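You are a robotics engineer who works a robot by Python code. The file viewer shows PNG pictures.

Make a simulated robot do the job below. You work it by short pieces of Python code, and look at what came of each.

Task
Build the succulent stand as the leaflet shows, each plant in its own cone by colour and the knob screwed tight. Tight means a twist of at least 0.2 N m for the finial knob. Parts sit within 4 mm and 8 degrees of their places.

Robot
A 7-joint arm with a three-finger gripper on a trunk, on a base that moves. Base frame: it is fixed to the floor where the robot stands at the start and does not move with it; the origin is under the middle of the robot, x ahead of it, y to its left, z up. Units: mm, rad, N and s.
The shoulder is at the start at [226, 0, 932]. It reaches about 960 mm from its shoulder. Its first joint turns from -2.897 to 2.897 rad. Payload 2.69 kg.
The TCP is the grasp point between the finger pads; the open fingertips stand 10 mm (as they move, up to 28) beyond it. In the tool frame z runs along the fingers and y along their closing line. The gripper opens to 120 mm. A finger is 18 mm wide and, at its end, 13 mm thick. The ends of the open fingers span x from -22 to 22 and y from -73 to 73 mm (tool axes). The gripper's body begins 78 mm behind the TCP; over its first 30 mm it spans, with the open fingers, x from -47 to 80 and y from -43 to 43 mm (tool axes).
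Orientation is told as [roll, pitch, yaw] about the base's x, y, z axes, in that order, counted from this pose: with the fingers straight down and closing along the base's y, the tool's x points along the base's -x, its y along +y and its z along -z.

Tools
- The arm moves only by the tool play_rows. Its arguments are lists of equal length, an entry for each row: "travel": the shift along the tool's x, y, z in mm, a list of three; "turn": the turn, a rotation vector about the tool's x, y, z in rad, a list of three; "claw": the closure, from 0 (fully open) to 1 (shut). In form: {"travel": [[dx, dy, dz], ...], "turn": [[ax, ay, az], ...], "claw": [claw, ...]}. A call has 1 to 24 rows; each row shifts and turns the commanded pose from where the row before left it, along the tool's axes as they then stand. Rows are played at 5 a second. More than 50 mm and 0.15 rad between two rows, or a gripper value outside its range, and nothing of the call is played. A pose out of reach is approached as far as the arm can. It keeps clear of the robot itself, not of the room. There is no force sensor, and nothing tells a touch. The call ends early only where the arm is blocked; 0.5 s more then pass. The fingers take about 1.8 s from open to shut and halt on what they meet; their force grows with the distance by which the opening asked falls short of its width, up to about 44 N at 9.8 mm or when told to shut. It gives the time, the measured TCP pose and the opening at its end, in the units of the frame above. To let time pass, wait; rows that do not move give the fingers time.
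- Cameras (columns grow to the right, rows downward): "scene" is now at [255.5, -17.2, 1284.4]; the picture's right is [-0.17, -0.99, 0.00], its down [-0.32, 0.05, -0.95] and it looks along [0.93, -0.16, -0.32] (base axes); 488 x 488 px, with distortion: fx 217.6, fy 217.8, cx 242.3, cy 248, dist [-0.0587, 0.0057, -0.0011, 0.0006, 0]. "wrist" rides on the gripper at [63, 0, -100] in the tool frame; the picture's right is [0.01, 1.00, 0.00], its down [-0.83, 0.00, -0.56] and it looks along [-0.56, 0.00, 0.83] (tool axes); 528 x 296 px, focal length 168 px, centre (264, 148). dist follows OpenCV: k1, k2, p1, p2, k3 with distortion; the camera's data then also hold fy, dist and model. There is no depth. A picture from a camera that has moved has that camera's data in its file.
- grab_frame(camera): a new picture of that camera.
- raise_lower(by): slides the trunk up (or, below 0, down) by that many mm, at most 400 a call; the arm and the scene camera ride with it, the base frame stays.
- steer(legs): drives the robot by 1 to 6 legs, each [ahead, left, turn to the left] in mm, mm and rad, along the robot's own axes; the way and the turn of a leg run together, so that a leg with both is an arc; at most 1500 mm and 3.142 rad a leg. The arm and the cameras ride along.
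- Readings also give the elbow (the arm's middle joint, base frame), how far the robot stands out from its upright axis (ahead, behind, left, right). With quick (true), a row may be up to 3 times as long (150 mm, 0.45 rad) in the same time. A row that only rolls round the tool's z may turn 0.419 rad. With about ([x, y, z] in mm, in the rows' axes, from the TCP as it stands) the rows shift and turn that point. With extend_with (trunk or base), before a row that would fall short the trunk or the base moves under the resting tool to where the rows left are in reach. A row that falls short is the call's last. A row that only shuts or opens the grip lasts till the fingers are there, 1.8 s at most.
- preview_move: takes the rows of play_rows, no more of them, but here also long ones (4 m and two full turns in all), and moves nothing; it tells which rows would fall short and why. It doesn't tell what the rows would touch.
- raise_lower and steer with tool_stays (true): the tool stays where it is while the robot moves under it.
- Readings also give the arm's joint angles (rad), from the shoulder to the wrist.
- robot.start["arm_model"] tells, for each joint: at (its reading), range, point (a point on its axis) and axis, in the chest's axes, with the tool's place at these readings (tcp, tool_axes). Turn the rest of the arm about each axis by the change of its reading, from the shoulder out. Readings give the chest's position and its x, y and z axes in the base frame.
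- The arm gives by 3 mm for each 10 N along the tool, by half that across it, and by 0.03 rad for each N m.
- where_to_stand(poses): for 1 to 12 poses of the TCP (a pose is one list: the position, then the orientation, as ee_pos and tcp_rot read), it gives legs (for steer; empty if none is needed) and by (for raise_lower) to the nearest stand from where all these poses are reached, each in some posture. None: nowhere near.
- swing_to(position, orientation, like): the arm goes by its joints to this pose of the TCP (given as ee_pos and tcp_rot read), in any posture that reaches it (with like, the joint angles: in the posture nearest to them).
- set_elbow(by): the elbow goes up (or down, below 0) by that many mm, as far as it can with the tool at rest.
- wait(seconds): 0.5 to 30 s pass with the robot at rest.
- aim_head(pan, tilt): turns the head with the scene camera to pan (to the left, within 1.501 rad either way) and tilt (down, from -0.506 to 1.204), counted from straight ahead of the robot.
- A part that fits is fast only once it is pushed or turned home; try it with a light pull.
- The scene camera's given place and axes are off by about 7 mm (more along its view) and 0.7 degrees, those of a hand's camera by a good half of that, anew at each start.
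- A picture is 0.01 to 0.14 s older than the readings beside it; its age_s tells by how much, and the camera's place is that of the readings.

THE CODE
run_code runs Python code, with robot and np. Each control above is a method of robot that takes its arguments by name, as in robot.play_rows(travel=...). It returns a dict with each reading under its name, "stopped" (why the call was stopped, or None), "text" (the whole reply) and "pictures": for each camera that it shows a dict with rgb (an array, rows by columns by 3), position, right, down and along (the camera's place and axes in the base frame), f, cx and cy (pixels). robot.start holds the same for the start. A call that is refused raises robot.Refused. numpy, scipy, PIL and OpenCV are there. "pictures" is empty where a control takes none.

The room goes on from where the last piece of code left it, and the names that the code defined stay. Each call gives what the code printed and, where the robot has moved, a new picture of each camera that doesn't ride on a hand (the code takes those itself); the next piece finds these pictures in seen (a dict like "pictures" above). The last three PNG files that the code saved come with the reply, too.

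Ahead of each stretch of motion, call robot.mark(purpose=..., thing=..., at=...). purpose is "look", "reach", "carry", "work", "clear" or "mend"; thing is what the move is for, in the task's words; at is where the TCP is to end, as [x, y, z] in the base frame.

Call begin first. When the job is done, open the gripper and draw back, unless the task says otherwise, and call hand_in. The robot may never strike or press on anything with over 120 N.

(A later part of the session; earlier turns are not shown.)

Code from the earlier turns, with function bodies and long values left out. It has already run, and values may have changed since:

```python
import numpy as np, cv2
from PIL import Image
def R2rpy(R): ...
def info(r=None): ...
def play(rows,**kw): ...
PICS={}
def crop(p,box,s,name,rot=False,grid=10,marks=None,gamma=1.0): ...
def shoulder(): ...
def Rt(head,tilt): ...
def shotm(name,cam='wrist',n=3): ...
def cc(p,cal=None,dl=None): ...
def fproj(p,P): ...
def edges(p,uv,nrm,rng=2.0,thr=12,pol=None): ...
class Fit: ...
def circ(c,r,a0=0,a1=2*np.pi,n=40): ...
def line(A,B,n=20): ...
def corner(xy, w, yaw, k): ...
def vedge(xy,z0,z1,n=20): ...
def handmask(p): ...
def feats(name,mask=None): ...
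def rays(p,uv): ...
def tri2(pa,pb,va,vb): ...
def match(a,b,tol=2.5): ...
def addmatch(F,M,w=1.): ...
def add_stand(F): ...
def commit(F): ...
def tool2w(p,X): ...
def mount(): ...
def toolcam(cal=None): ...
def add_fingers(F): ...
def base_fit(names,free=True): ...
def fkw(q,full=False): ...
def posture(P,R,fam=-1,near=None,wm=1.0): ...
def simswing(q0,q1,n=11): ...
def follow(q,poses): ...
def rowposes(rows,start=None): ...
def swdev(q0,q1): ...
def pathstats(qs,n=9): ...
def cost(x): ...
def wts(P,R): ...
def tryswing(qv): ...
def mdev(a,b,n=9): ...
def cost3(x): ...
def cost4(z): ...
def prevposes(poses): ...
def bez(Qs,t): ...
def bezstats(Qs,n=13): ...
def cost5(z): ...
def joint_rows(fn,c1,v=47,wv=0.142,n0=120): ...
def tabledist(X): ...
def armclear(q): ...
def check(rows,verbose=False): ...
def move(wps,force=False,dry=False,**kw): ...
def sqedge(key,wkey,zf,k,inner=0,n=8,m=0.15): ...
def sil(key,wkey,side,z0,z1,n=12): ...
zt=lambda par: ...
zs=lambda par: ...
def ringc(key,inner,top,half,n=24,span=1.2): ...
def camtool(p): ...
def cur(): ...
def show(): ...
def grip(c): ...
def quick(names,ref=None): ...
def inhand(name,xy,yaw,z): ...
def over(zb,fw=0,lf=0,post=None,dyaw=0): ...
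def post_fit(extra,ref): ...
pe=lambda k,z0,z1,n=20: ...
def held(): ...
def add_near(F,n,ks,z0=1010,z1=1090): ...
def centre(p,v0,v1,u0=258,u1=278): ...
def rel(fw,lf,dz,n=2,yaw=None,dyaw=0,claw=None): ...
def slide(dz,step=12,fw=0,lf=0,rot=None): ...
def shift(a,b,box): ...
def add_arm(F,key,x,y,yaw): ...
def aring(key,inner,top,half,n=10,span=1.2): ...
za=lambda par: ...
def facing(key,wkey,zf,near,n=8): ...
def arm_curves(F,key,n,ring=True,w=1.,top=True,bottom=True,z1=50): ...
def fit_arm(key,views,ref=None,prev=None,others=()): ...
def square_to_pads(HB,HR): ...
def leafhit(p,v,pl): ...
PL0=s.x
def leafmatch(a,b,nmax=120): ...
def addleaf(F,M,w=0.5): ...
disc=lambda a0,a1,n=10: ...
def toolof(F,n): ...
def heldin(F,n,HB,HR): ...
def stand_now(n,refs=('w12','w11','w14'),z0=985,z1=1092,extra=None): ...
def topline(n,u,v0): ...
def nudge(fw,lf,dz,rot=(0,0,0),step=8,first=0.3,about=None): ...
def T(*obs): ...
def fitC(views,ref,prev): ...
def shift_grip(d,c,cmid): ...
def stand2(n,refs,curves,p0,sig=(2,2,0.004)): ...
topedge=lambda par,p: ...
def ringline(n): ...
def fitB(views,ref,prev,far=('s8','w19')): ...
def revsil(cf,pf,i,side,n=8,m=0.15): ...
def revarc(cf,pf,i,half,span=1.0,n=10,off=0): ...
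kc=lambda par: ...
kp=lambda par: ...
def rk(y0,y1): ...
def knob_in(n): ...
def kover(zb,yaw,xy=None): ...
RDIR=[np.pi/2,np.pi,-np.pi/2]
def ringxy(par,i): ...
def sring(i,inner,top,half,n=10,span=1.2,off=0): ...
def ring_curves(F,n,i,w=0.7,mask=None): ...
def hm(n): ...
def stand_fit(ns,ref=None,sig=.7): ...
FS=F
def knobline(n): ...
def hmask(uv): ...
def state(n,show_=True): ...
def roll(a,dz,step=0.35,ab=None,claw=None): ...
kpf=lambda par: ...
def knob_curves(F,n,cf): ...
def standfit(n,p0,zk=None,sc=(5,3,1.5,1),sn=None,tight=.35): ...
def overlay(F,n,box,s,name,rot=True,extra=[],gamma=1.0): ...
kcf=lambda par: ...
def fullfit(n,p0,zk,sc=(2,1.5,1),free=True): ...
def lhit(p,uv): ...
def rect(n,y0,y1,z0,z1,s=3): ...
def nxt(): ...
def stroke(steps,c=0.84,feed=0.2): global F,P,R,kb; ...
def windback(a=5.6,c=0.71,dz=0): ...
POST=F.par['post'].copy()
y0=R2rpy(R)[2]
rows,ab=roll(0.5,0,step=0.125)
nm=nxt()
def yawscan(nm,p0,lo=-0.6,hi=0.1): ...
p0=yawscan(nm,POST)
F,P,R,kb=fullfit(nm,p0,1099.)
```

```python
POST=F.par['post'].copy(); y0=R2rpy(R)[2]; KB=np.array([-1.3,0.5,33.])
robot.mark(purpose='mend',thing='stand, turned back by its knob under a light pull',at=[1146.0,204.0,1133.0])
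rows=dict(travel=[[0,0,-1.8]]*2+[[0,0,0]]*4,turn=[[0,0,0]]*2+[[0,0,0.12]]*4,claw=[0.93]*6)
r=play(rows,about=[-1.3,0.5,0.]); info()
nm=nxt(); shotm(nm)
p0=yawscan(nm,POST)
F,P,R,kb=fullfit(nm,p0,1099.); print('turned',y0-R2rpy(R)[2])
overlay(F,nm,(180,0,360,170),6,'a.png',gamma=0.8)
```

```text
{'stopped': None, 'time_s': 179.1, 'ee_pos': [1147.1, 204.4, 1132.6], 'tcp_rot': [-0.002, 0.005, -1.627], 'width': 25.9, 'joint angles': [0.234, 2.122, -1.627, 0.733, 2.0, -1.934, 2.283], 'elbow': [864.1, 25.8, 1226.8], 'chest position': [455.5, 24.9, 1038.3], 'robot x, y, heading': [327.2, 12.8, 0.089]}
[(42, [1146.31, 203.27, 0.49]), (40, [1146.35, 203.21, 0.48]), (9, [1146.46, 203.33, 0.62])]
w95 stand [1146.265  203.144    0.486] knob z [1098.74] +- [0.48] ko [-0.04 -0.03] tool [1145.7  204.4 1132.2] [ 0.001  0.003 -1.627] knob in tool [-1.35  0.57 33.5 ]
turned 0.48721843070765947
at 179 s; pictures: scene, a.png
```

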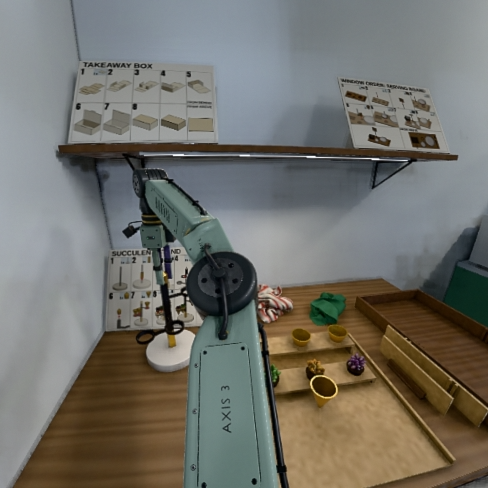

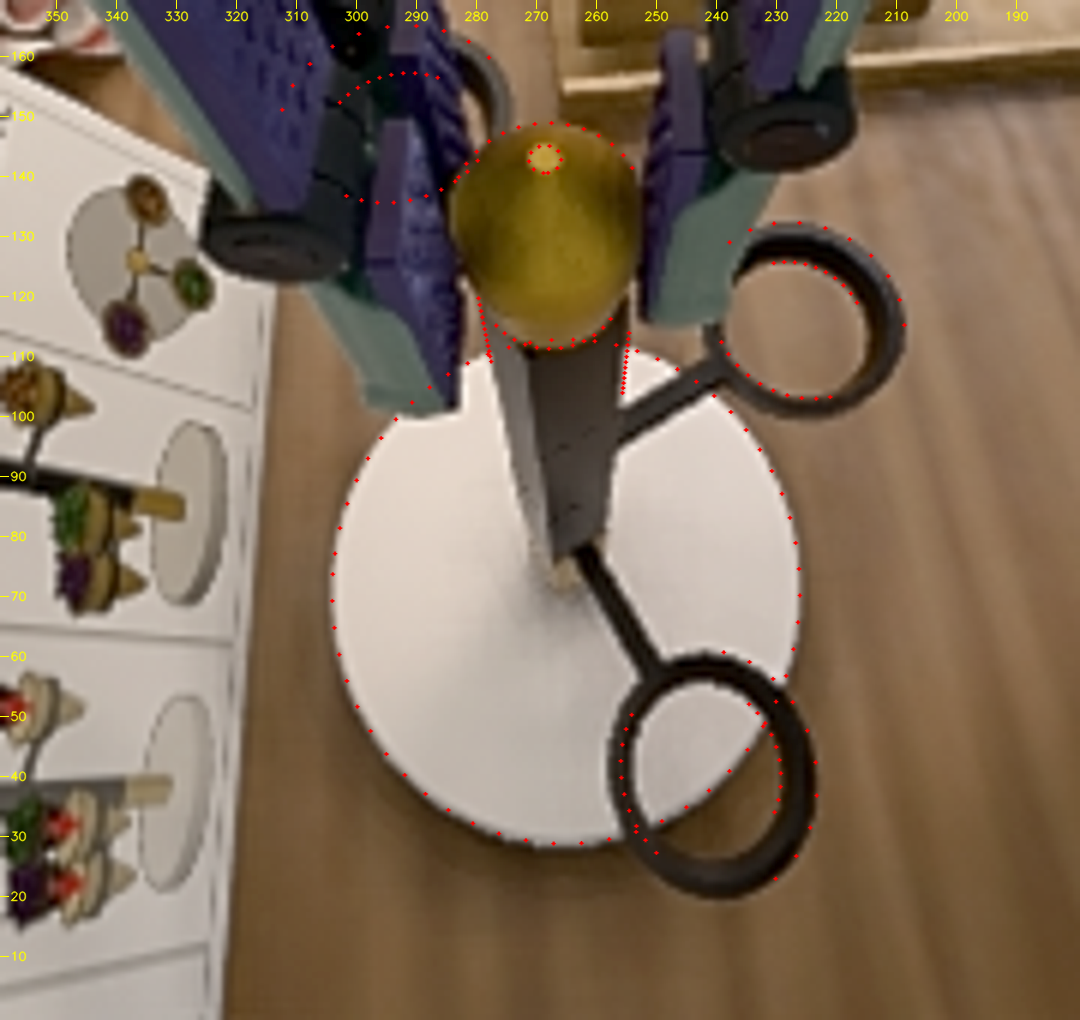

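```python
POST=F.par['post'].copy()
CONES=[np.array([928,-190,928.]),np.array([1117,-196,928.]),np.array([1127,-322,928.])]
PLANTS=dict(green=np.array([990,-80,900.]),orange=np.array([998,-200,900.]),purple=np.array([1004.7,-322.5,900.]))
def views(X,k=8,vmax=200,cam='w'):
    c=[]
    for n,p in PICS.items():
        if n[0]!=cam: continue
        p=cc(p); d=(X-p['position'])@p['along']; uv=fproj(p,X)[0]
        if d>0 and 15<uv[0]<513 and 15<uv[1]<vmax: c.append((round(d),n,uv.round()))
    c.sort(key=lambda x:x[0]); return c[:k]
def sheet(X,c,half=55,size=300,name='a.png',cols=4,gamma=0.8,F=None):
    ims=[]
    for d,n,uv in c:
        h=int(half*PICS[n]['f']/d)+3
        a=crop(PICS[n],(uv[0]-h,uv[1]-h,uv[0]+h,uv[1]+h),size/(2*h),None,rot=n[0]=='w',gamma=gamma) if F is None else overlay(F,n,(uv[0]-h,uv[1]-h,uv[0]+h,uv[1]+h),size/(2*h),None,rot=n[0]=='w',gamma=gamma)
        a=cv2.resize(a,(size,size)); cv2.putText(a,n,(size-55,size-8),0,0.6,(255,0,0),2); ims.append(a)
    while len(ims)%cols: ims.append(ims[0]*0)
    Image.fromarray(np.vstack([np.hstack(ims[i:i+cols]) for i in range(0,len(ims),cols)])).save(name)
for X,f in zip(CONES,'abc'):
    X=X-[0,0,25]; c=views(X,12); print([(a,b) for a,b,_ in c]); sheet(X,c,half=70,name=f+'.png')
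```

```text
[(125, 'w48'), (125, 'w49'), (129, 'w30'), (130, 'w29'), (141, 'w47'), (152, 'w38'), (153, 'w39'), (160, 'w28'), (182, 'w9'), (182, 'w10'), (189, 'w46'), (197, 'w37')]
[(230, 'w7'), (294, 'w6'), (301, 'w30'), (302, 'w29'), (326, 'w28'), (332, 'w9'), (332, 'w10'), (335, 'w92'), (337, 'w91'), (372, 'w51'), (372, 'w52'), (378, 'w50')]
[(278, 'w9'), (278, 'w10'), (298, 'w6'), (305, 'w30'), (306, 'w29'), (320, 'w8'), (329, 'w28'), (352, 'w91'), (377, 'w51'), (377, 'w52'), (384, 'w50'), (414, 'w72')]
at 179 s; pictures: a.png, b.png, c.png
```

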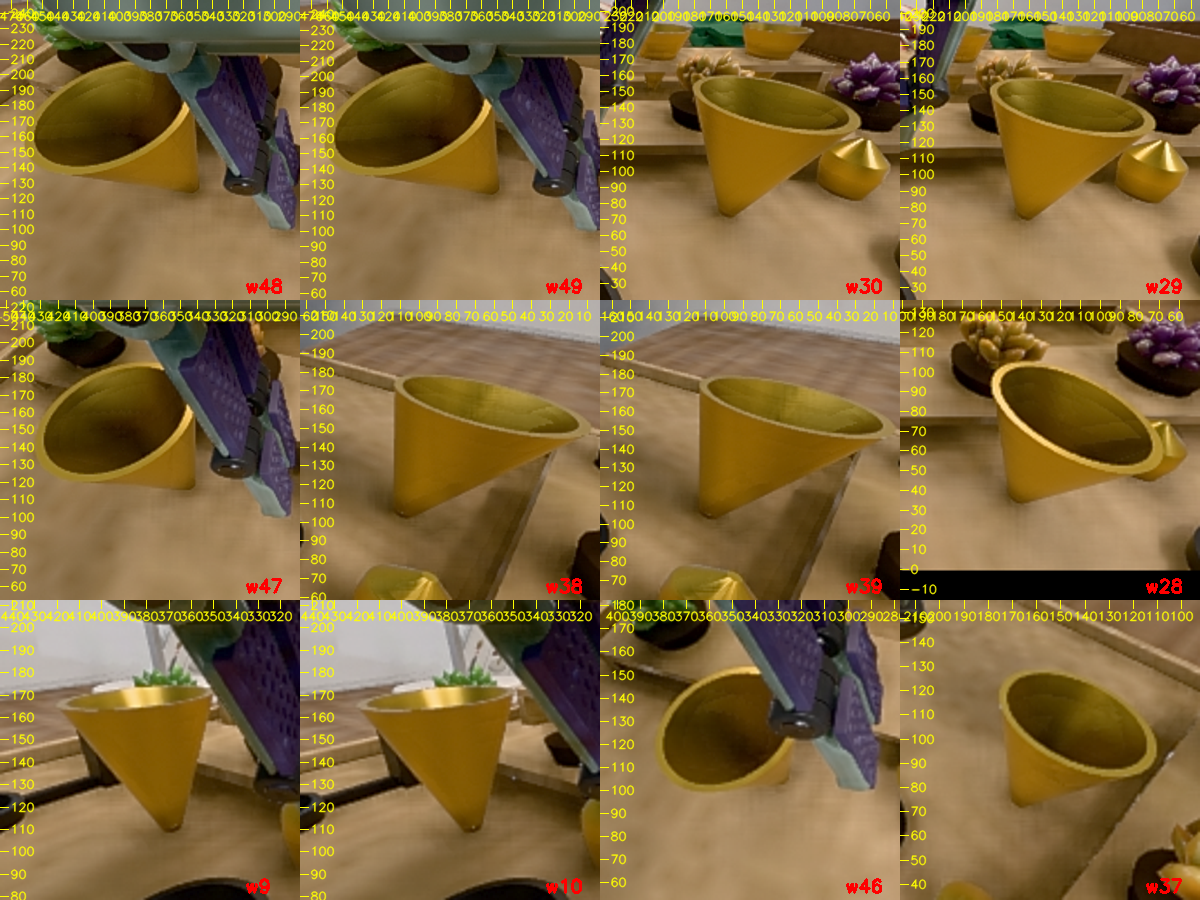

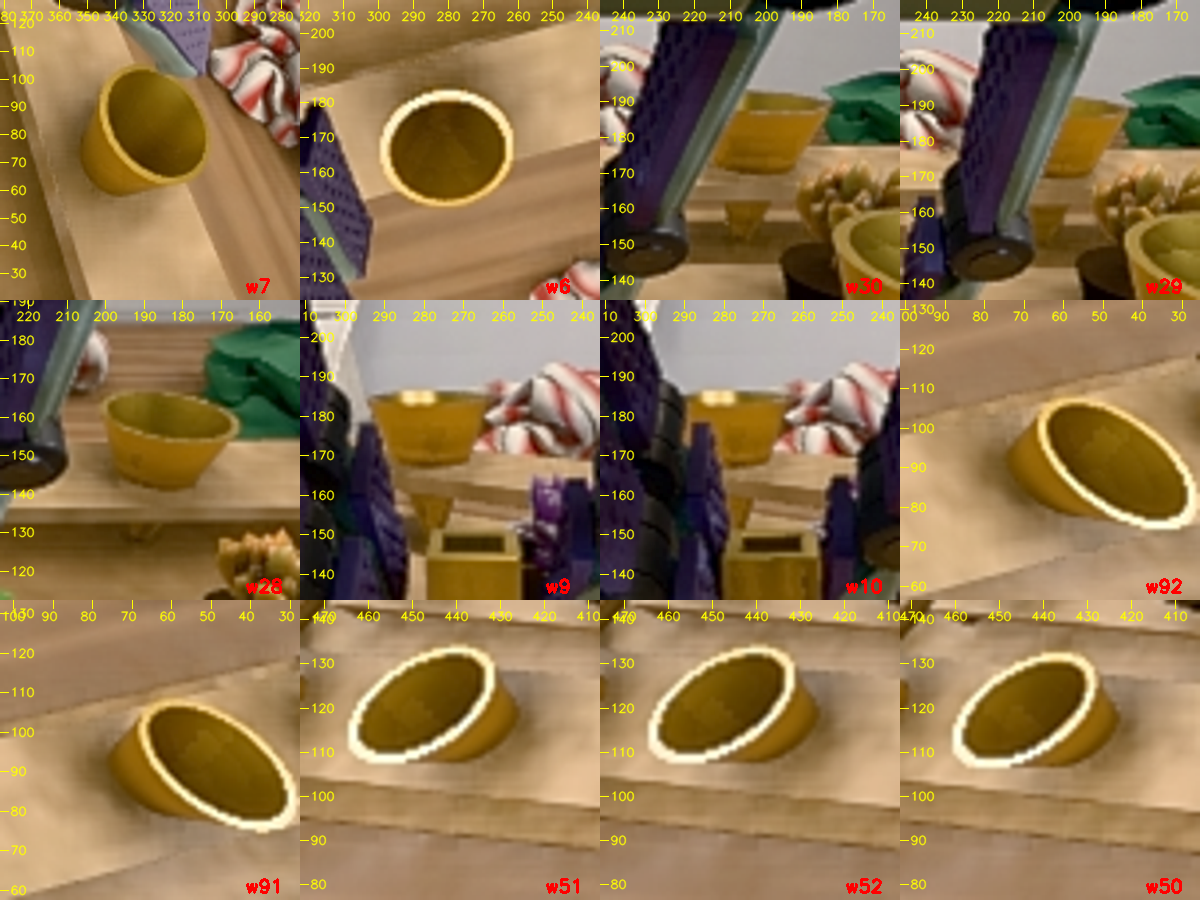

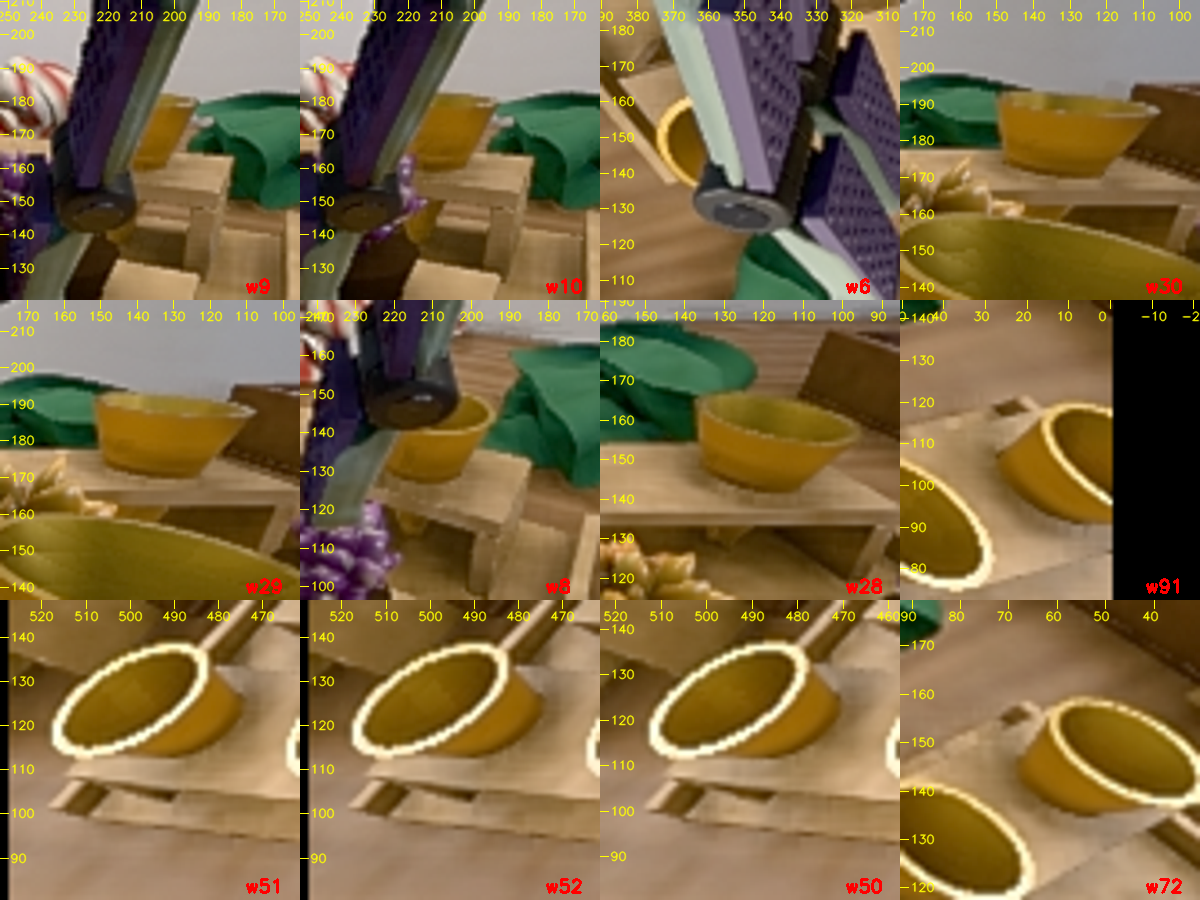

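```python
cpf=lambda par:[(par['cs'][1],-par['cs'][2]),(par['cs'][0],0.)]      # r_top, r_tip, height, r_in ; origin = rim centre
cif=lambda par:[(par['cs'][3],0.),(par['cs'][3],0.)]
def cone_curves(F,n,key,sides=True,zvis=1.0,mask=None,inner=True):
    cf=lambda par:par[key]
    F.curve(n,revarc(cf,cpf,1,'far',1.4,16),rng=1.5,thr=8,mask=mask)
    if inner: F.curve(n,revarc(cf,cif,1,'near',1.2,14),rng=1.2,thr=8,mask=mask,w=0.7)
    if sides:
        pf=cpf if zvis==1 else (lambda par:[(par['cs'][0]+(par['cs'][1]-par['cs'][0])*zvis,-par['cs'][2]*zvis),(par['cs'][0],0.)])
        for sd in(1,-1): F.curve(n,revsil(cf,pf,0,sd,10,0.1),rng=1.5,thr=6,mask=mask)
ns=['w9','w29','w38','w28','w37','w47']
FC1=quick(ns); FC1.add('c1',[928,-190,928.]); FC1.add('cs',[30.5,3.5,69,27.5])
for n in ns: cone_curves(FC1,n,'c1',sides=n!='w47',mask=hmask if n=='w47' else None,inner=n!='w9')
FC1.solve((4,2.5,1.5,1),keys=['c1','cs'])
X=FC1.par['c1']-[0,0,25]; sheet(X,[v for v in views(X,40) if v[1] in ns],half=70,size=400,cols=3,F=FC1)
```

```text
c1 [ 928.762 -190.696  928.965] +- [0.166 0.201 0.189]
cs [  26.617   50.929 -188.433   26.761] +- [ 0.07  10.302 77.98   0.104]
res [('w9', 16, -0.04, 0.27), ('w9', 1, 0.32, 0.32), ('w9', 6, -0.14, 0.22), ('w29', 15, -0.1, 0.25), ('w29', 7, -0.96, 0.96), ('w29', 8, -1.43, 1.43), ('w29', 5, 1.36, 1.36), ('w38', 16, 0.05, 0.18), ('w38', 14, 0.01, 0.07), ('w38', 8, 0.01, 0.19), ('w38', 4, -0.05, 0.16), ('w28', 16, 0.16, 0.16), ('w28', 14, 0.18, 0.18), ('w28', 10, 0.11, 0.11), ('w28', 7, -0.12, 0.12), ('w37', 16, 0.02, 0.11), ('w37', 14, 0.04, 0.1), ('w37', 10, -0.07, 0.07), ('w37', 10, 0.01, 0.03), ('w47', 15, -0.11, 0.11), ('w47', 12, -0.13, 0.13)]
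at 179 s; pictures: a.png
```

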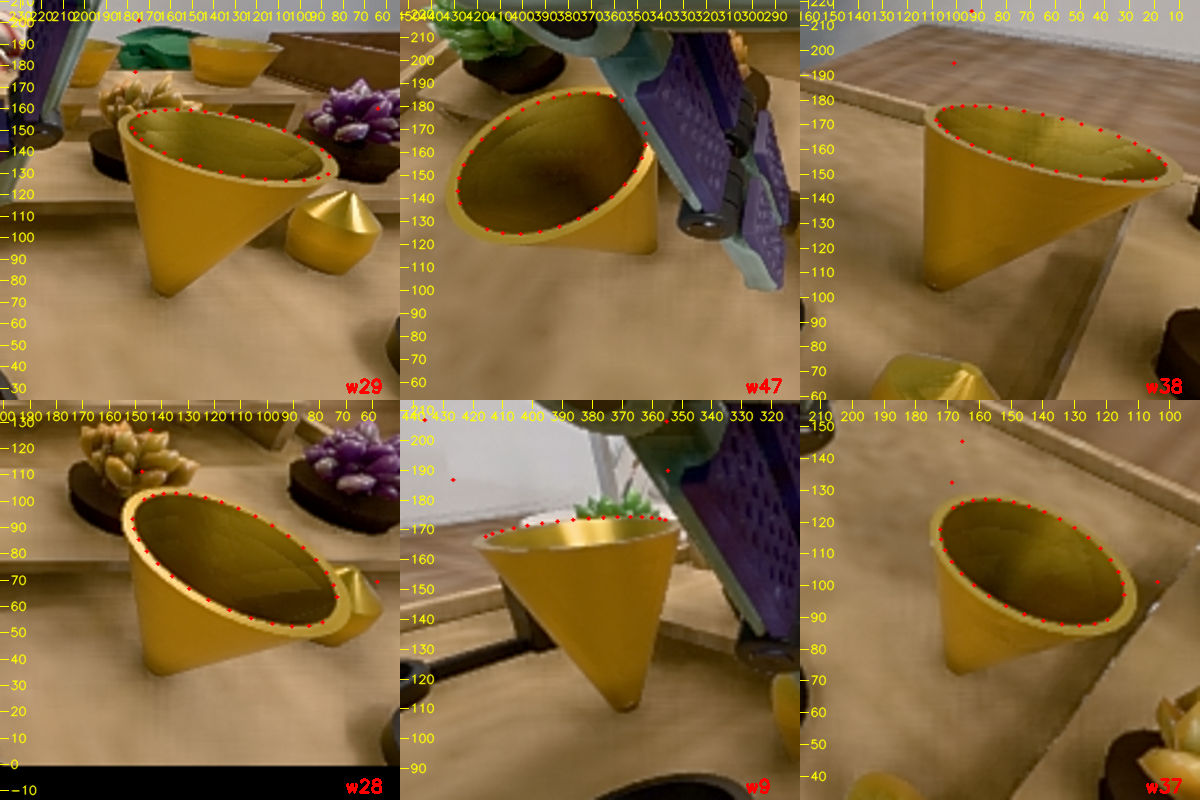

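```python
def cone_curves(F,n,key,sides=True,zvis=1.0,mask=None,inner=True):
    cf=lambda par:par[key]
    if inner: F.curve(n,revarc(cf,cif,1,'near',3.0,30),rng=1.2,thr=8,mask=mask,pol=None)
    if sides:
        pf=cpf if zvis==1 else (lambda par:[(par['cs'][0]+(par['cs'][1]-par['cs'][0])*zvis,-par['cs'][2]*zvis),(par['cs'][0],0.)])
        for sd in(1,-1): F.curve(n,revsil(cf,pf,0,sd,10,0.15),rng=1.5,thr=6,mask=mask)
FC1=quick(ns); FC1.add('c1',[928.76,-190.7,928.9]); FC1.add('cs',[30.0,3.5,70.5,26.7],[1,2,0.1,0.3])
for n in ns: cone_curves(FC1,n,'c1',sides=n!='w47',mask=hmask if n=='w47' else None,inner=n!='w9')
FC1.solve((2,1.5,1),keys=['c1','cs'])
CS=FC1.par['cs'].copy(); CONES[0]=FC1.par['c1'].copy()
X=FC1.par['c1']-[0,0,25]; sheet(X,[v for v in views(X,40) if v[1] in ns],half=70,size=400,cols=3,F=FC1)
print(T(('w7',(326,84)),('w91',(47,92)),('w52',(448,121)),('w28',(183,160))))
print(T(('w52',(500,126)),('w72',(46,148)),('w28',(116,161)),('w29',(129,188))))
```

```text
c1 [ 929.253 -190.642  928.44 ] +- [0.169 0.206 0.189]
cs [29.837  3.568 70.5   26.691] +- [0.103 0.113 0.1   0.047]
res [('w9', 10, 0.13, 0.2), ('w9', 10, -0.16, 0.16), ('w29', 28, -0.0, 0.25), ('w29', 10, -0.02, 0.13), ('w29', 9, 0.2, 0.2), ('w38', 29, 0.02, 0.1), ('w38', 9, 0.19, 0.19), ('w38', 9, 0.02, 0.03), ('w28', 30, 0.14, 0.14), ('w28', 9, 0.01, 0.1), ('w28', 10, 0.15, 0.15), ('w37', 30, -0.02, 0.08), ('w37', 9, -0.05, 0.18), ('w37', 6, 0.11, 0.13), ('w47', 25, -0.15, 0.15)]
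(array([1102.9, -195.5,  927.2]), [[-1.9, -0.5], [-0.2, -0.3], [-1.2, 0.3], [0.3, -0.0]])
(array([1110.4, -317.9,  926. ]), [[-0.8, -0.3], [0.0, 0.3], [-0.3, -0.9], [-0.3, 1.3]])
at 179 s; pictures: a.png
```

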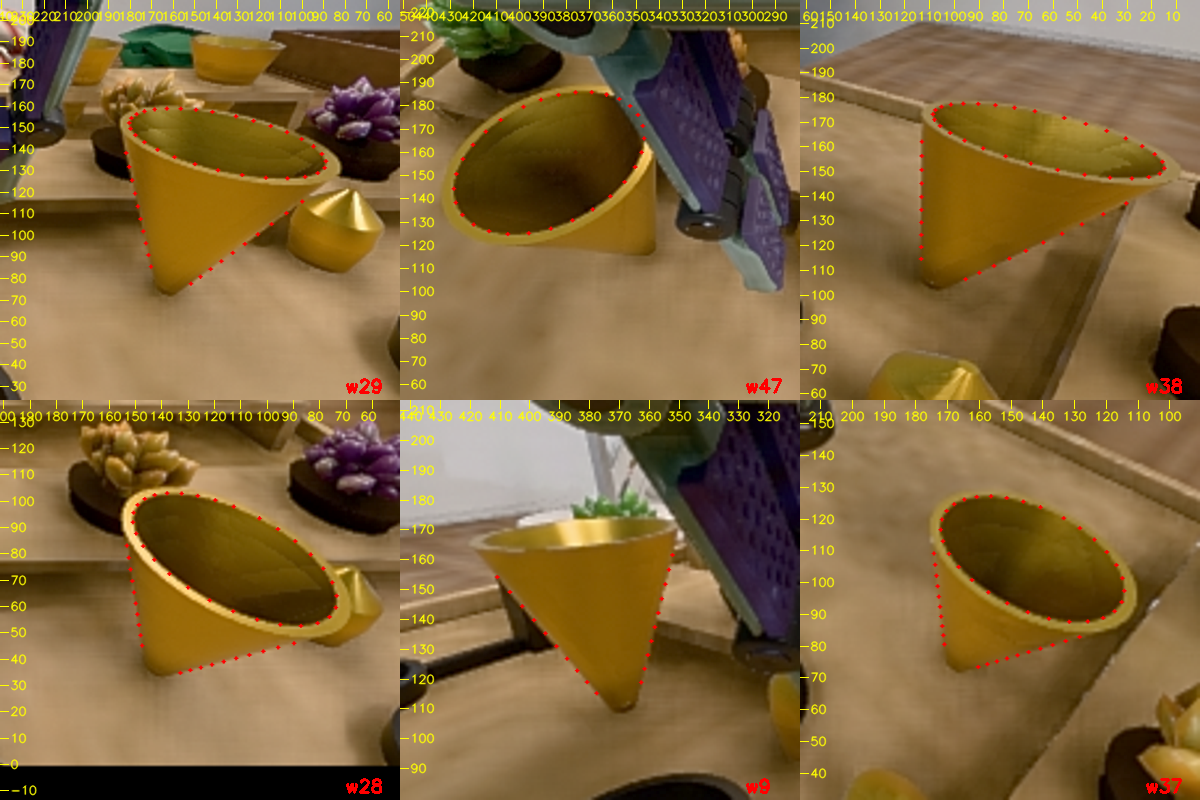

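```python
def conefit(ns,c0,sides=(),sc=(2,1.5,1),ref=None,mask=(),zvis=0.3):
    F=quick(ns,ref); F.add('c',c0); F.add('cs',CS,0.05)
    for n in ns: cone_curves(F,n,'c',sides=n in sides,zvis=zvis,mask=hmask if n in mask else None)
    F.solve(sc,keys=['c']); return F
n2=['w7','w6','w91','w52','w28','w72']; F2_=conefit(n2,[1102.9,-195.5,927.2],sides=('w7','w28'))
n3=['w52','w72','w28','w50','w8']; F3_=conefit(n3,[1110.4,-317.9,927],sides=('w28',),mask=('w8',))
CONES[1]=F2_.par['c'].copy(); CONES[2]=F3_.par['c'].copy()
for k,f in zip(PLANTS,'abc'):
    X=PLANTS[k]; c=views(X,12,vmax=215); print([(a,b) for a,b,_ in c]); sheet(X,c,half=55,name=f+'.png',gamma=0.65)
```

```text
c [1104.138 -194.409  928.023] +- [0.243 0.238 0.277]
res [('w7', 30, -0.15, 0.16), ('w7', 8, -0.08, 0.23), ('w7', 8, 0.0, 0.15), ('w6', 30, 0.18, 0.18), ('w91', 30, 0.2, 0.2), ('w52', 30, 0.23, 0.23), ('w28', 30, 0.05, 0.18), ('w28', 8, -0.04, 0.09), ('w28', 10, 0.0, 0.04), ('w72', 30, 0.23, 0.23)]
c [1110.567 -314.599  928.778] +- [0.316 0.368 0.298]
res [('w52', 30, 0.32, 0.32), ('w72', 30, 0.28, 0.32), ('w28', 25, -0.22, 0.28), ('w28', 10, 0.13, 0.15), ('w28', 10, -0.16, 0.17), ('w50', 30, 0.3, 0.3), ('w8', 14, 0.01, 0.09)]
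[(173, 'w7'), (191, 'w30'), (192, 'w29'), (196, 'w47'), (204, 'w37'), (221, 'w28'), (244, 'w46'), (288, 'w9'), (288, 'w10'), (299, 'w72'), (302, 'w69'), (310, 'w20')]
[(126, 'w7'), (147, 'w37'), (162, 'w48'), (162, 'w49'), (178, 'w47'), (194, 'w30'), (195, 'w29'), (222, 'w28'), (226, 'w46'), (235, 'w9'), (235, 'w10'), (291, 'w8')]
[(143, 'w48'), (143, 'w49'), (159, 'w47'), (179, 'w10'), (180, 'w9'), (195, 'w29'), (195, 'w30'), (206, 'w46'), (222, 'w28'), (229, 'w8'), (320, 'w20'), (320, 'w21')]
at 179 s; pictures: a.png, b.png, c.png
```

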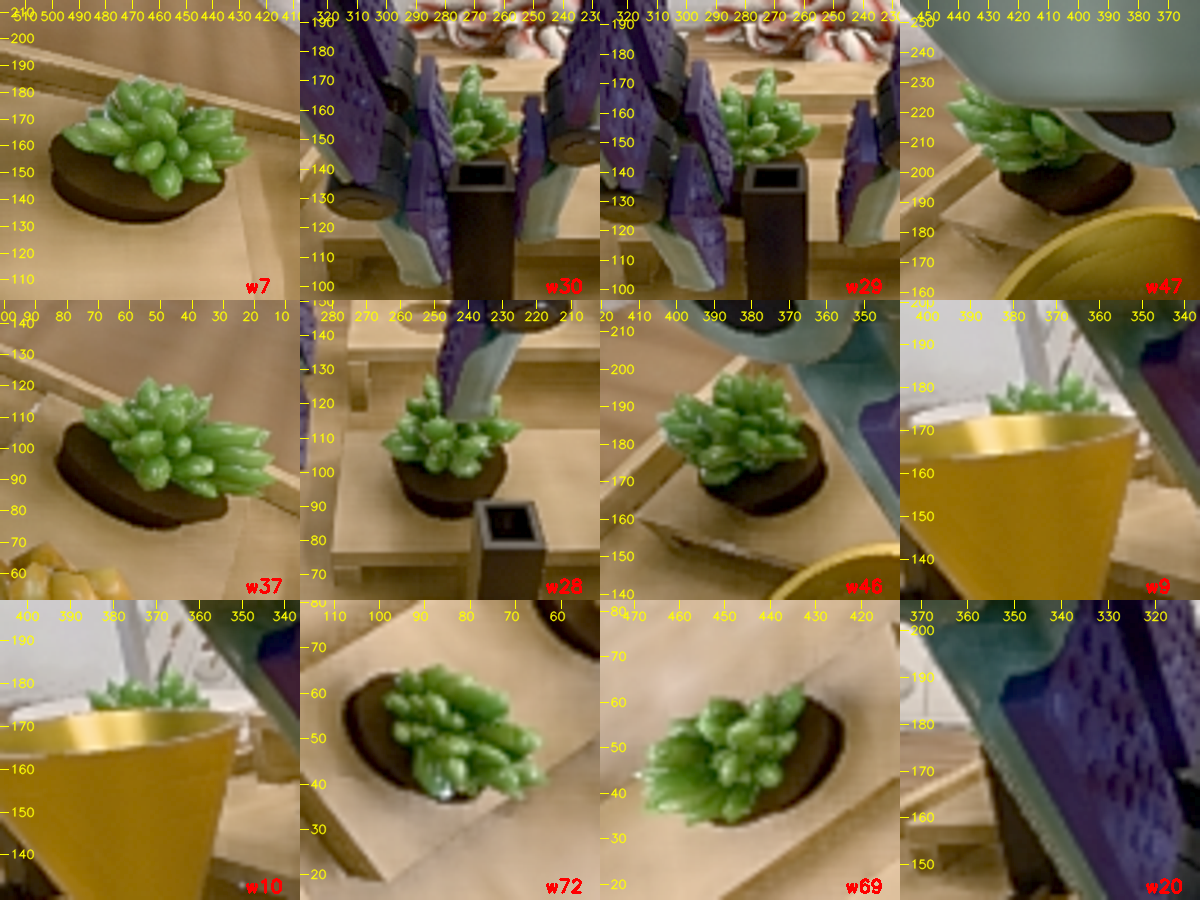

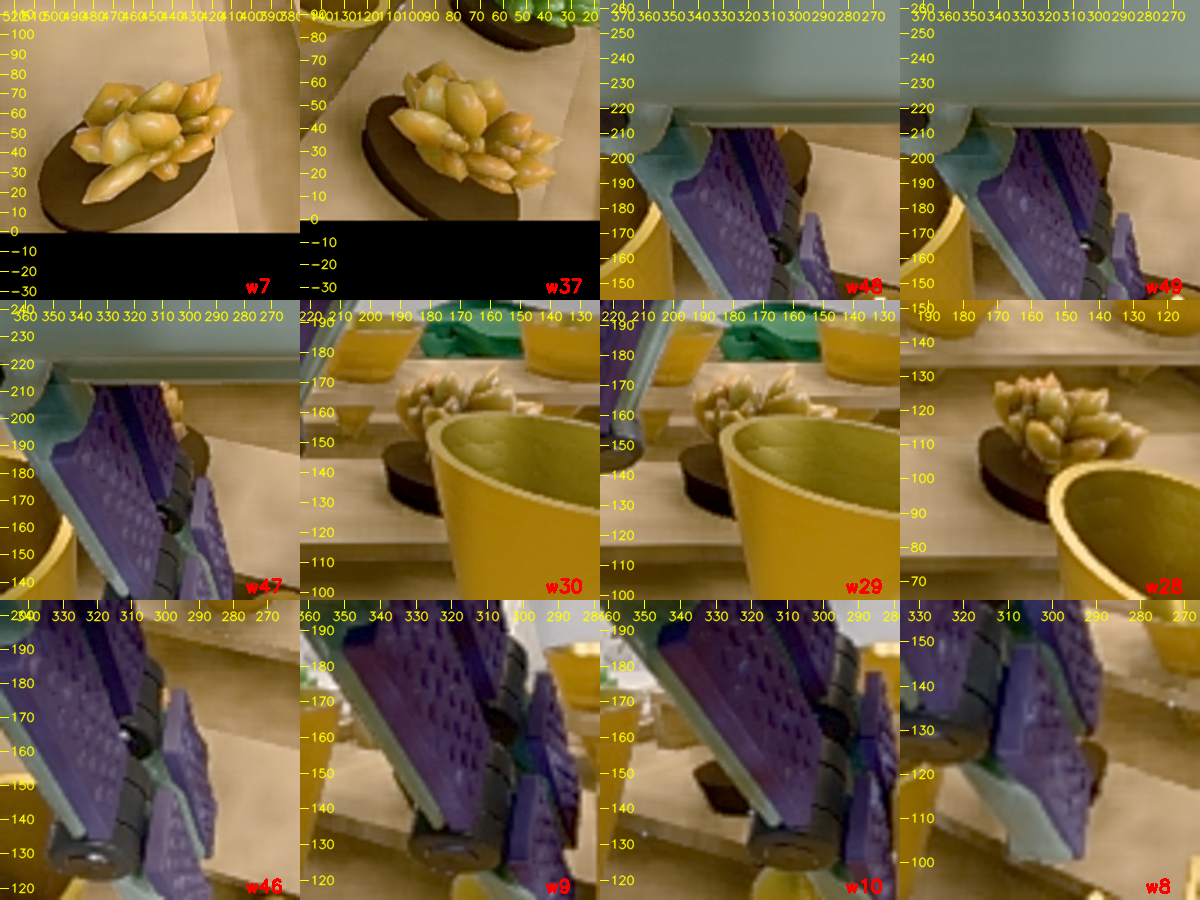

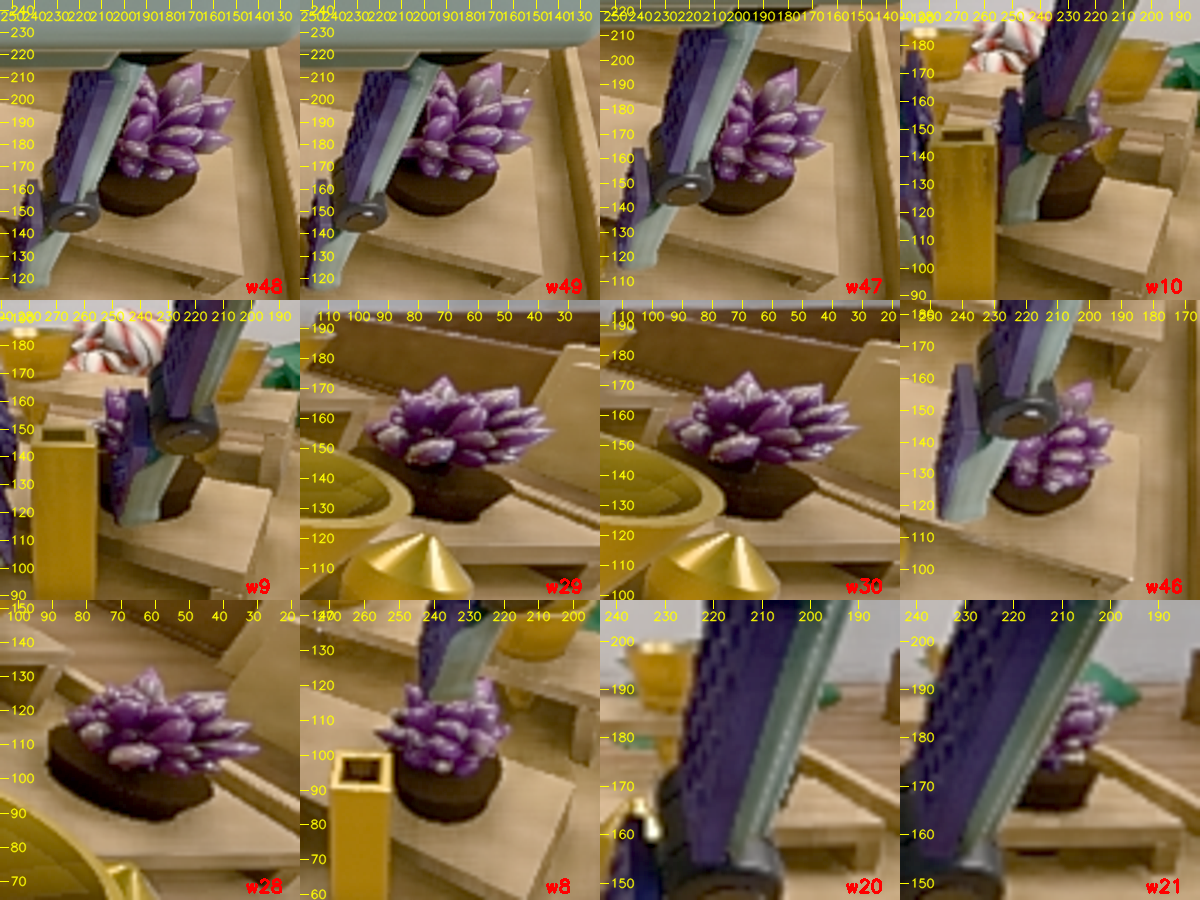

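```python
def boxpts(x0,x1,y0,y1,z0,z1,d=6):
    g=[np.linspace(a,b,max(2,int(np.ceil((b-a)/d))+1)) for a,b in((x0,x1),(y0,y1),(z0,z1))]
    X=np.array(np.meshgrid(*g,indexing='ij')).reshape(3,-1).T
    k=(X[:,0]==x0)|(X[:,0]==x1)|(X[:,1]==y0)|(X[:,1]==y1)|(X[:,2]==z0)|(X[:,2]==z1); return X[k]
BODY=np.vstack([boxpts(-30,30,-45,45,-175,-76,9),boxpts(-47,-28,-35,35,-125,-82,9),boxpts(28,92,-45,45,-135,-82,10),boxpts(-45,45,-45,45,-260,-175,15)])
def handpts(w):
    h=w/2; k=max(h+24,50)
    return np.vstack([boxpts(-22,22,h,h+13,0,27.5,5),boxpts(-9,9,-h-13,-h,0,27.5,5),boxpts(-22,22,h,h+24,-22,0),boxpts(-9,9,-h-24,-h,-22,0),boxpts(-22,22,h,k+3,-78,-22,8),boxpts(-12,12,-k-3,-h,-78,-22,8),BODY])
def dcyl(X,c,r0,r1,z0,z1):
    """distance to an upright frustum (r0 at z0, r1 at z1), approx"""
    rho=np.hypot(X[:,0]-c[0],X[:,1]-c[1]); z=X[:,2]; zc=np.clip(z,z0,z1); k=(r1-r0)/(z1-z0)
    dr=(rho-(r0+k*(zc-z0)))/np.hypot(1,k); dz=np.maximum(z0-z,z-z1)
    return np.where((dr>0)&(dz>0),np.hypot(dr,dz),np.maximum(dr,dz))
def dseg(X,A,B,r):
    A=np.array(A,float);B=np.array(B,float);t=np.clip((X-A)@(B-A)/((B-A)@(B-A)),0,1); return np.linalg.norm(X-A-t[:,None]*(B-A),axis=1)-r
RZ=FS.par['az'].copy()
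def ringc(i):
    a=POST[2]+RDIR[i]+FS.par['ay'][i]; return np.r_[POST[:2]+72.1*np.array([np.cos(a),np.sin(a)]),RZ[i]]
def rimc(i): return ringc(i)+[0,0,29.]
WORLD=dict(cone=[0,0,0],plant=[0,0,0],src=[1,1,1],psrc=dict(green=1,orange=1,purple=1))
def scene(X,skip=()):
    o={'post':dcyl(X,POST,13.2,13.2,870,1135),'disc':dcyl(X,POST,80,80,852,873.5),'table':X[:,2]-np.where(X[:,1]<10,872,852),
       'leaf':(PL0[0]-(X-[0,250,980])@np.array([1,PL0[1],PL0[2]]))/1.16+np.maximum(0,30-X[:,1])*3,'wall':431+0.096*(X[:,0]-695)-X[:,1]}
    for i in range(3):
        c=ringc(i); o['ring%d'%i]=dcyl(X,c,22.3,26.3,c[2],c[2]+9.1); o['bar%d'%i]=dseg(X,np.r_[POST[:2],c[2]+4.5],c+[0,0,4.5],4.5)
        if WORLD['cone'][i]: o['cone%d'%i]=dcyl(X,c,3.6,29.9,c[2]-41,c[2]+29)
        if WORLD['plant'][i]: o['plant%d'%i]=dcyl(X,c,27,27,c[2]+25,c[2]+55)
        if WORLD['src'][i]: o['src%d'%i]=dcyl(X,CONES[i],3.6,29.9,858,928.5)
    for k,c in PLANTS.items():
        if WORLD['psrc'][k]: o[k]=dcyl(X,c,27,27,878,926)
    o['rackB']=np.maximum(np.maximum(X[:,2]-903,np.abs(X[:,0]-(1104-0.053*(X[:,1]+194)))-38),np.abs(X[:,1]+194)-175)
    o['rackF']=np.maximum(np.maximum(X[:,2]-878,np.abs(X[:,0]-(998-0.053*(X[:,1]+200)))-33),np.abs(X[:,1]+200)-165)
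    return {k:float(v.min()) for k,v in o.items() if k not in skip}
def hclear(P,R,w,skip=(),extra=None,n=3):
    X=handpts(w)
    if extra is not None: X=np.vstack([X,extra])
    o=scene(P+X@R.T,skip); return sorted([(round(v),k) for k,v in o.items()])[:n]
HC=15.5
def cpose(c,head,tilt,hc=None):
    R=Rt(head,tilt); return np.array(c,float)-R@np.array([0,0.4,HC if hc is None else hc]),R
print([rimc(i).round(1) for i in range(3)])
for i,hs in((0,(-1.1,-0.8,-0.5,-0.2,0.1)),(1,(0,0.25,0.5,0.8)),(2,(0.2,0.5,0.8,1.1,1.5))):
    WORLD['cone']=[int(j<i) for j in range(3)]
    for t in(0.1,0.3,0.5):
        for h in hs:
            P,R=cpose(rimc(i),h,t); po=posture(P,R,-1)
            print(i,t,h,hclear(P,R,76,skip=('ring%d'%i,)),None if po is None else (po[0].round(2).tolist(),round(po[1],2),po[2].round().tolist()))
WORLD['cone']=[0,0,0]
```

```text
[array([1112.4,  266.8,  964.4]), array([1082.3,  169.9, 1019.6]), array([1179.8,  139.3, 1073.9])]
0 0.1 -1.1 [(22, 'post'), (34, 'bar2'), (35, 'bar0')] ([0.31, 1.9, -1.54, 1.24, 1.79, -1.76, 2.14], np.float64(0.25), [895.0, -3.0, 1156.0])
0 0.1 -0.8 [(19, 'post'), (19, 'ring1'), (32, 'bar0')] ([0.33, 1.89, -1.51, 1.28, 1.76, -1.74, 1.86], np.float64(0.26), [895.0, -11.0, 1152.0])
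0 0.1 -0.5 [(9, 'ring1'), (10, 'post'), (24, 'bar2')] ([0.35, 1.87, -1.48, 1.31, 1.74, -1.73, 1.57], np.float64(0.28), [896.0, -19.0, 1148.0])
0 0.1 -0.2 [(9, 'post'), (9, 'ring1'), (13, 'bar1')] ([0.37, 1.85, -1.45, 1.34, 1.73, -1.72, 1.28], np.float64(0.29), [896.0, -27.0, 1143.0])
0 0.1 0.1 [(6, 'post'), (7, 'bar1'), (10, 'bar0')] ([0.39, 1.86, -1.46, 1.35, 1.75, -1.69, 0.98], np.float64(0.31), [894.0, -34.0, 1144.0])
0 0.3 -1.1 [(35, 'bar0'), (42, 'ring1'), (43, 'post')] ([0.23, 1.95, -1.64, 1.25, 1.71, -1.81, 2.18], np.float64(0.2), [892.0, 25.0, 1170.0])
0 0.3 -0.8 [(25, 'ring1'), (32, 'bar0'), (40, 'post')] ([0.29, 1.93, -1.57, 1.36, 1.64, -1.76, 1.94], np.float64(0.23), [892.0, 2.0, 1165.0])
0 0.3 -0.5 [(13, 'ring1'), (25, 'bar0'), (31, 'post')] ([0.36, 1.88, -1.48, 1.46, 1.57, -1.73, 1.68], np.float64(0.28), [894.0, -22.0, 1151.0])
0 0.3 -0.2 [(9, 'ring1'), (17, 'bar0'), (18, 'bar1')] ([0.42, 1.85, -1.43, 1.53, 1.55, -1.67, 1.4], np.float64(0.32), [893.0, -44.0, 1142.0])
0 0.3 0.1 [(7, 'ring1'), (8, 'post'), (10, 'bar1')] ([0.47, 1.81, -1.38, 1.57, 1.54, -1.62, 1.11], np.float64(0.35), [891.0, -63.0, 1131.0])
0 0.5 -1.1 [(27, 'wall'), (34, 'bar0'), (46, 'post')] ([0.13, 2.01, -1.77, 1.26, 1.65, -1.84, 2.22], np.float64(0.16), [886.0, 55.0, 1183.0])
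0 0.5 -0.8 [(31, 'ring1'), (33, 'bar0'), (42, 'wall')] ([0.24, 1.96, -1.64, 1.43, 1.52, -1.79, 2.02], np.float64(0.2), [890.0, 19.0, 1174.0])
0 0.5 -0.5 [(16, 'ring1'), (26, 'bar0'), (33, 'post')] ([0.35, 1.9, -1.52, 1.58, 1.42, -1.74, 1.79], np.float64(0.26), [893.0, -18.0, 1157.0])
0 0.5 -0.2 [(9, 'ring1'), (18, 'bar0'), (19, 'post')] ([0.45, 1.83, -1.42, 1.7, 1.34, -1.67, 1.52], np.float64(0.34), [893.0, -53.0, 1135.0])
0 0.5 0.1 [(3, 'ring1'), (7, 'post'), (12, 'bar0')] ([0.54, 1.8, -1.38, 1.77, 1.36, -1.55, 1.23], np.float64(0.37), [885.0, -86.0, 1125.0])
1 0.1 0 [(14, 'post'), (23, 'bar1'), (40, 'bar2')] ([0.65, 1.91, -1.32, 1.53, 1.82, -1.78, 1.04], np.float64(0.23), [858.0, -115.0, 1167.0])
1 0.1 0.25 [(20, 'post'), (30, 'bar1'), (48, 'cone0')] ([0.67, 1.91, -1.32, 1.53, 1.84, -1.75, 0.78], np.float64(0.25), [856.0, -119.0, 1168.0])
1 0.1 0.5 [(22, 'post'), (34, 'ring2'), (35, 'bar1')] ([0.68, 1.92, -1.32, 1.53, 1.86, -1.74, 0.52], np.float64(0.25), [854.0, -122.0, 1168.0])
1 0.1 0.8 [(18, 'post'), (18, 'ring2'), (31, 'bar1')] ([0.68, 1.89, -1.3, 1.51, 1.87, -1.75, 0.21], np.float64(0.26), [856.0, -123.0, 1161.0])
1 0.3 0 [(25, 'bar1'), (26, 'post'), (44, 'bar2')] ([0.72, 1.88, -1.25, 1.72, 1.65, -1.7, 1.14], np.float64(0.29), [849.0, -139.0, 1157.0])
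1 0.3 0.25 [(32, 'bar1'), (37, 'post'), (52, 'cone0')] ([0.75, 1.83, -1.21, 1.73, 1.66, -1.68, 0.88], np.float64(0.33), [848.0, -150.0, 1143.0])
1 0.3 0.5 [(35, 'bar1'), (41, 'ring2'), (43, 'post')] ([0.78, 1.81, -1.2, 1.72, 1.7, -1.64, 0.6], np.float64(0.35), [845.0, -159.0, 1136.0])
1 0.3 0.8 [(24, 'ring2'), (32, 'bar1'), (39, 'post')] ([0.79, 1.79, -1.19, 1.69, 1.77, -1.62, 0.27], np.float64(0.37), [843.0, -164.0, 1130.0])
1 0.5 0 [(26, 'post'), (28, 'bar1'), (44, 'bar2')] ([0.78, 1.83, -1.21, 1.91, 1.46, -1.66, 1.24], np.float64(0.34), [844.0, -158.0, 1142.0])
1 0.5 0.25 [(33, 'bar1'), (37, 'post'), (52, 'cone0')] ([0.85, 1.81, -1.19, 1.92, 1.52, -1.55, 0.96], np.float64(0.36), [831.0, -179.0, 1135.0])
1 0.5 0.5 [(34, 'bar1'), (45, 'ring2'), (48, 'post')] ([0.91, 1.81, -1.2, 1.91, 1.62, -1.43, 0.67], np.float64(0.35), [817.0, -196.0, 1137.0])
1 0.5 0.8 [(30, 'ring2'), (32, 'bar1'), (44, 'post')] ([0.94, 1.79, -1.2, 1.85, 1.76, -1.37, 0.28], np.float64(0.37), [810.0, -205.0, 1130.0])
2 0.1 0.2 [(-9, 'post'), (6, 'bar2'), (54, 'cone1')] ([0.45, 1.99, -1.42, 0.95, 1.8, -1.84, 0.46], np.float64(0.17), [873.0, -48.0, 1190.0])
2 0.1 0.5 [(-6, 'post'), (8, 'bar2'), (47, 'cone1')] ([0.46, 1.99, -1.43, 0.94, 1.83, -1.82, 0.15], np.float64(0.17), [872.0, -50.0, 1190.0])
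2 0.1 0.8 [(-7, 'post'), (9, 'bar2'), (44, 'cone1')] ([0.46, 1.99, -1.44, 0.92, 1.86, -1.82, -0.16], np.float64(0.17), [873.0, -49.0, 1190.0])
2 0.1 1.1 [(7, 'post'), (11, 'bar2'), (44, 'cone1')] ([0.44, 2.0, -1.45, 0.88, 1.89, -1.84, -0.48], np.float64(0.17), [874.0, -45.0, 1190.0])
2 0.1 1.5 [(20, 'bar2'), (25, 'post'), (47, 'cone1')] ([0.41, 2.01, -1.5, 0.8, 1.94, -1.86, -0.92], np.float64(0.15), [875.0, -33.0, 1193.0])
2 0.3 0.2 [(-9, 'post'), (3, 'bar2'), (54, 'cone1')] ([0.6, 1.88, -1.22, 1.26, 1.6, -1.74, 0.6], np.float64(0.26), [868.0, -100.0, 1161.0])
2 0.3 0.5 [(-6, 'post'), (7, 'bar2'), (45, 'cone1')] ([0.62, 1.87, -1.21, 1.24, 1.67, -1.71, 0.28], np.float64(0.29), [866.0, -107.0, 1157.0])
2 0.3 0.8 [(-4, 'post'), (11, 'bar2'), (41, 'cone1')] ([0.62, 1.86, -1.2, 1.18, 1.74, -1.71, -0.05], np.float64(0.29), [867.0, -107.0, 1155.0])
2 0.3 1.1 [(6, 'post'), (14, 'bar2'), (41, 'cone1')] ([0.59, 1.88, -1.23, 1.08, 1.83, -1.73, -0.4], np.float64(0.28), [869.0, -99.0, 1158.0])
2 0.3 1.5 [(23, 'bar2'), (24, 'post'), (47, 'cone1')] ([0.53, 1.94, -1.37, 0.9, 2.0, -1.77, -0.89], np.float64(0.23), [872.0, -75.0, 1174.0])
2 0.5 0.2 [(-8, 'post'), (-1, 'bar2'), (54, 'cone1')] ([0.7, 1.8, -1.14, 1.51, 1.45, -1.63, 0.71], np.float64(0.36), [858.0, -138.0, 1136.0])
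2 0.5 0.5 [(-6, 'post'), (5, 'bar2'), (45, 'cone1')] ([0.75, 1.79, -1.14, 1.47, 1.58, -1.55, 0.37], np.float64(0.37), [850.0, -152.0, 1133.0])
2 0.5 0.8 [(-1, 'post'), (11, 'bar2'), (39, 'cone1')] ([0.77, 1.81, -1.17, 1.39, 1.75, -1.5, 0.0], np.float64(0.35), [846.0, -156.0, 1137.0])
2 0.5 1.1 [(5, 'post'), (17, 'bar2'), (38, 'cone1')] ([0.73, 1.81, -1.18, 1.25, 1.89, -1.55, -0.37], np.float64(0.35), [853.0, -146.0, 1137.0])
2 0.5 1.5 [(23, 'post'), (26, 'bar2'), (44, 'cone1')] ([0.62, 1.84, -1.25, 0.99, 2.05, -1.69, -0.88], np.float64(0.32), [868.0, -111.0, 1146.0])
at 179 s; pictures: none, as the robot has not moved
```

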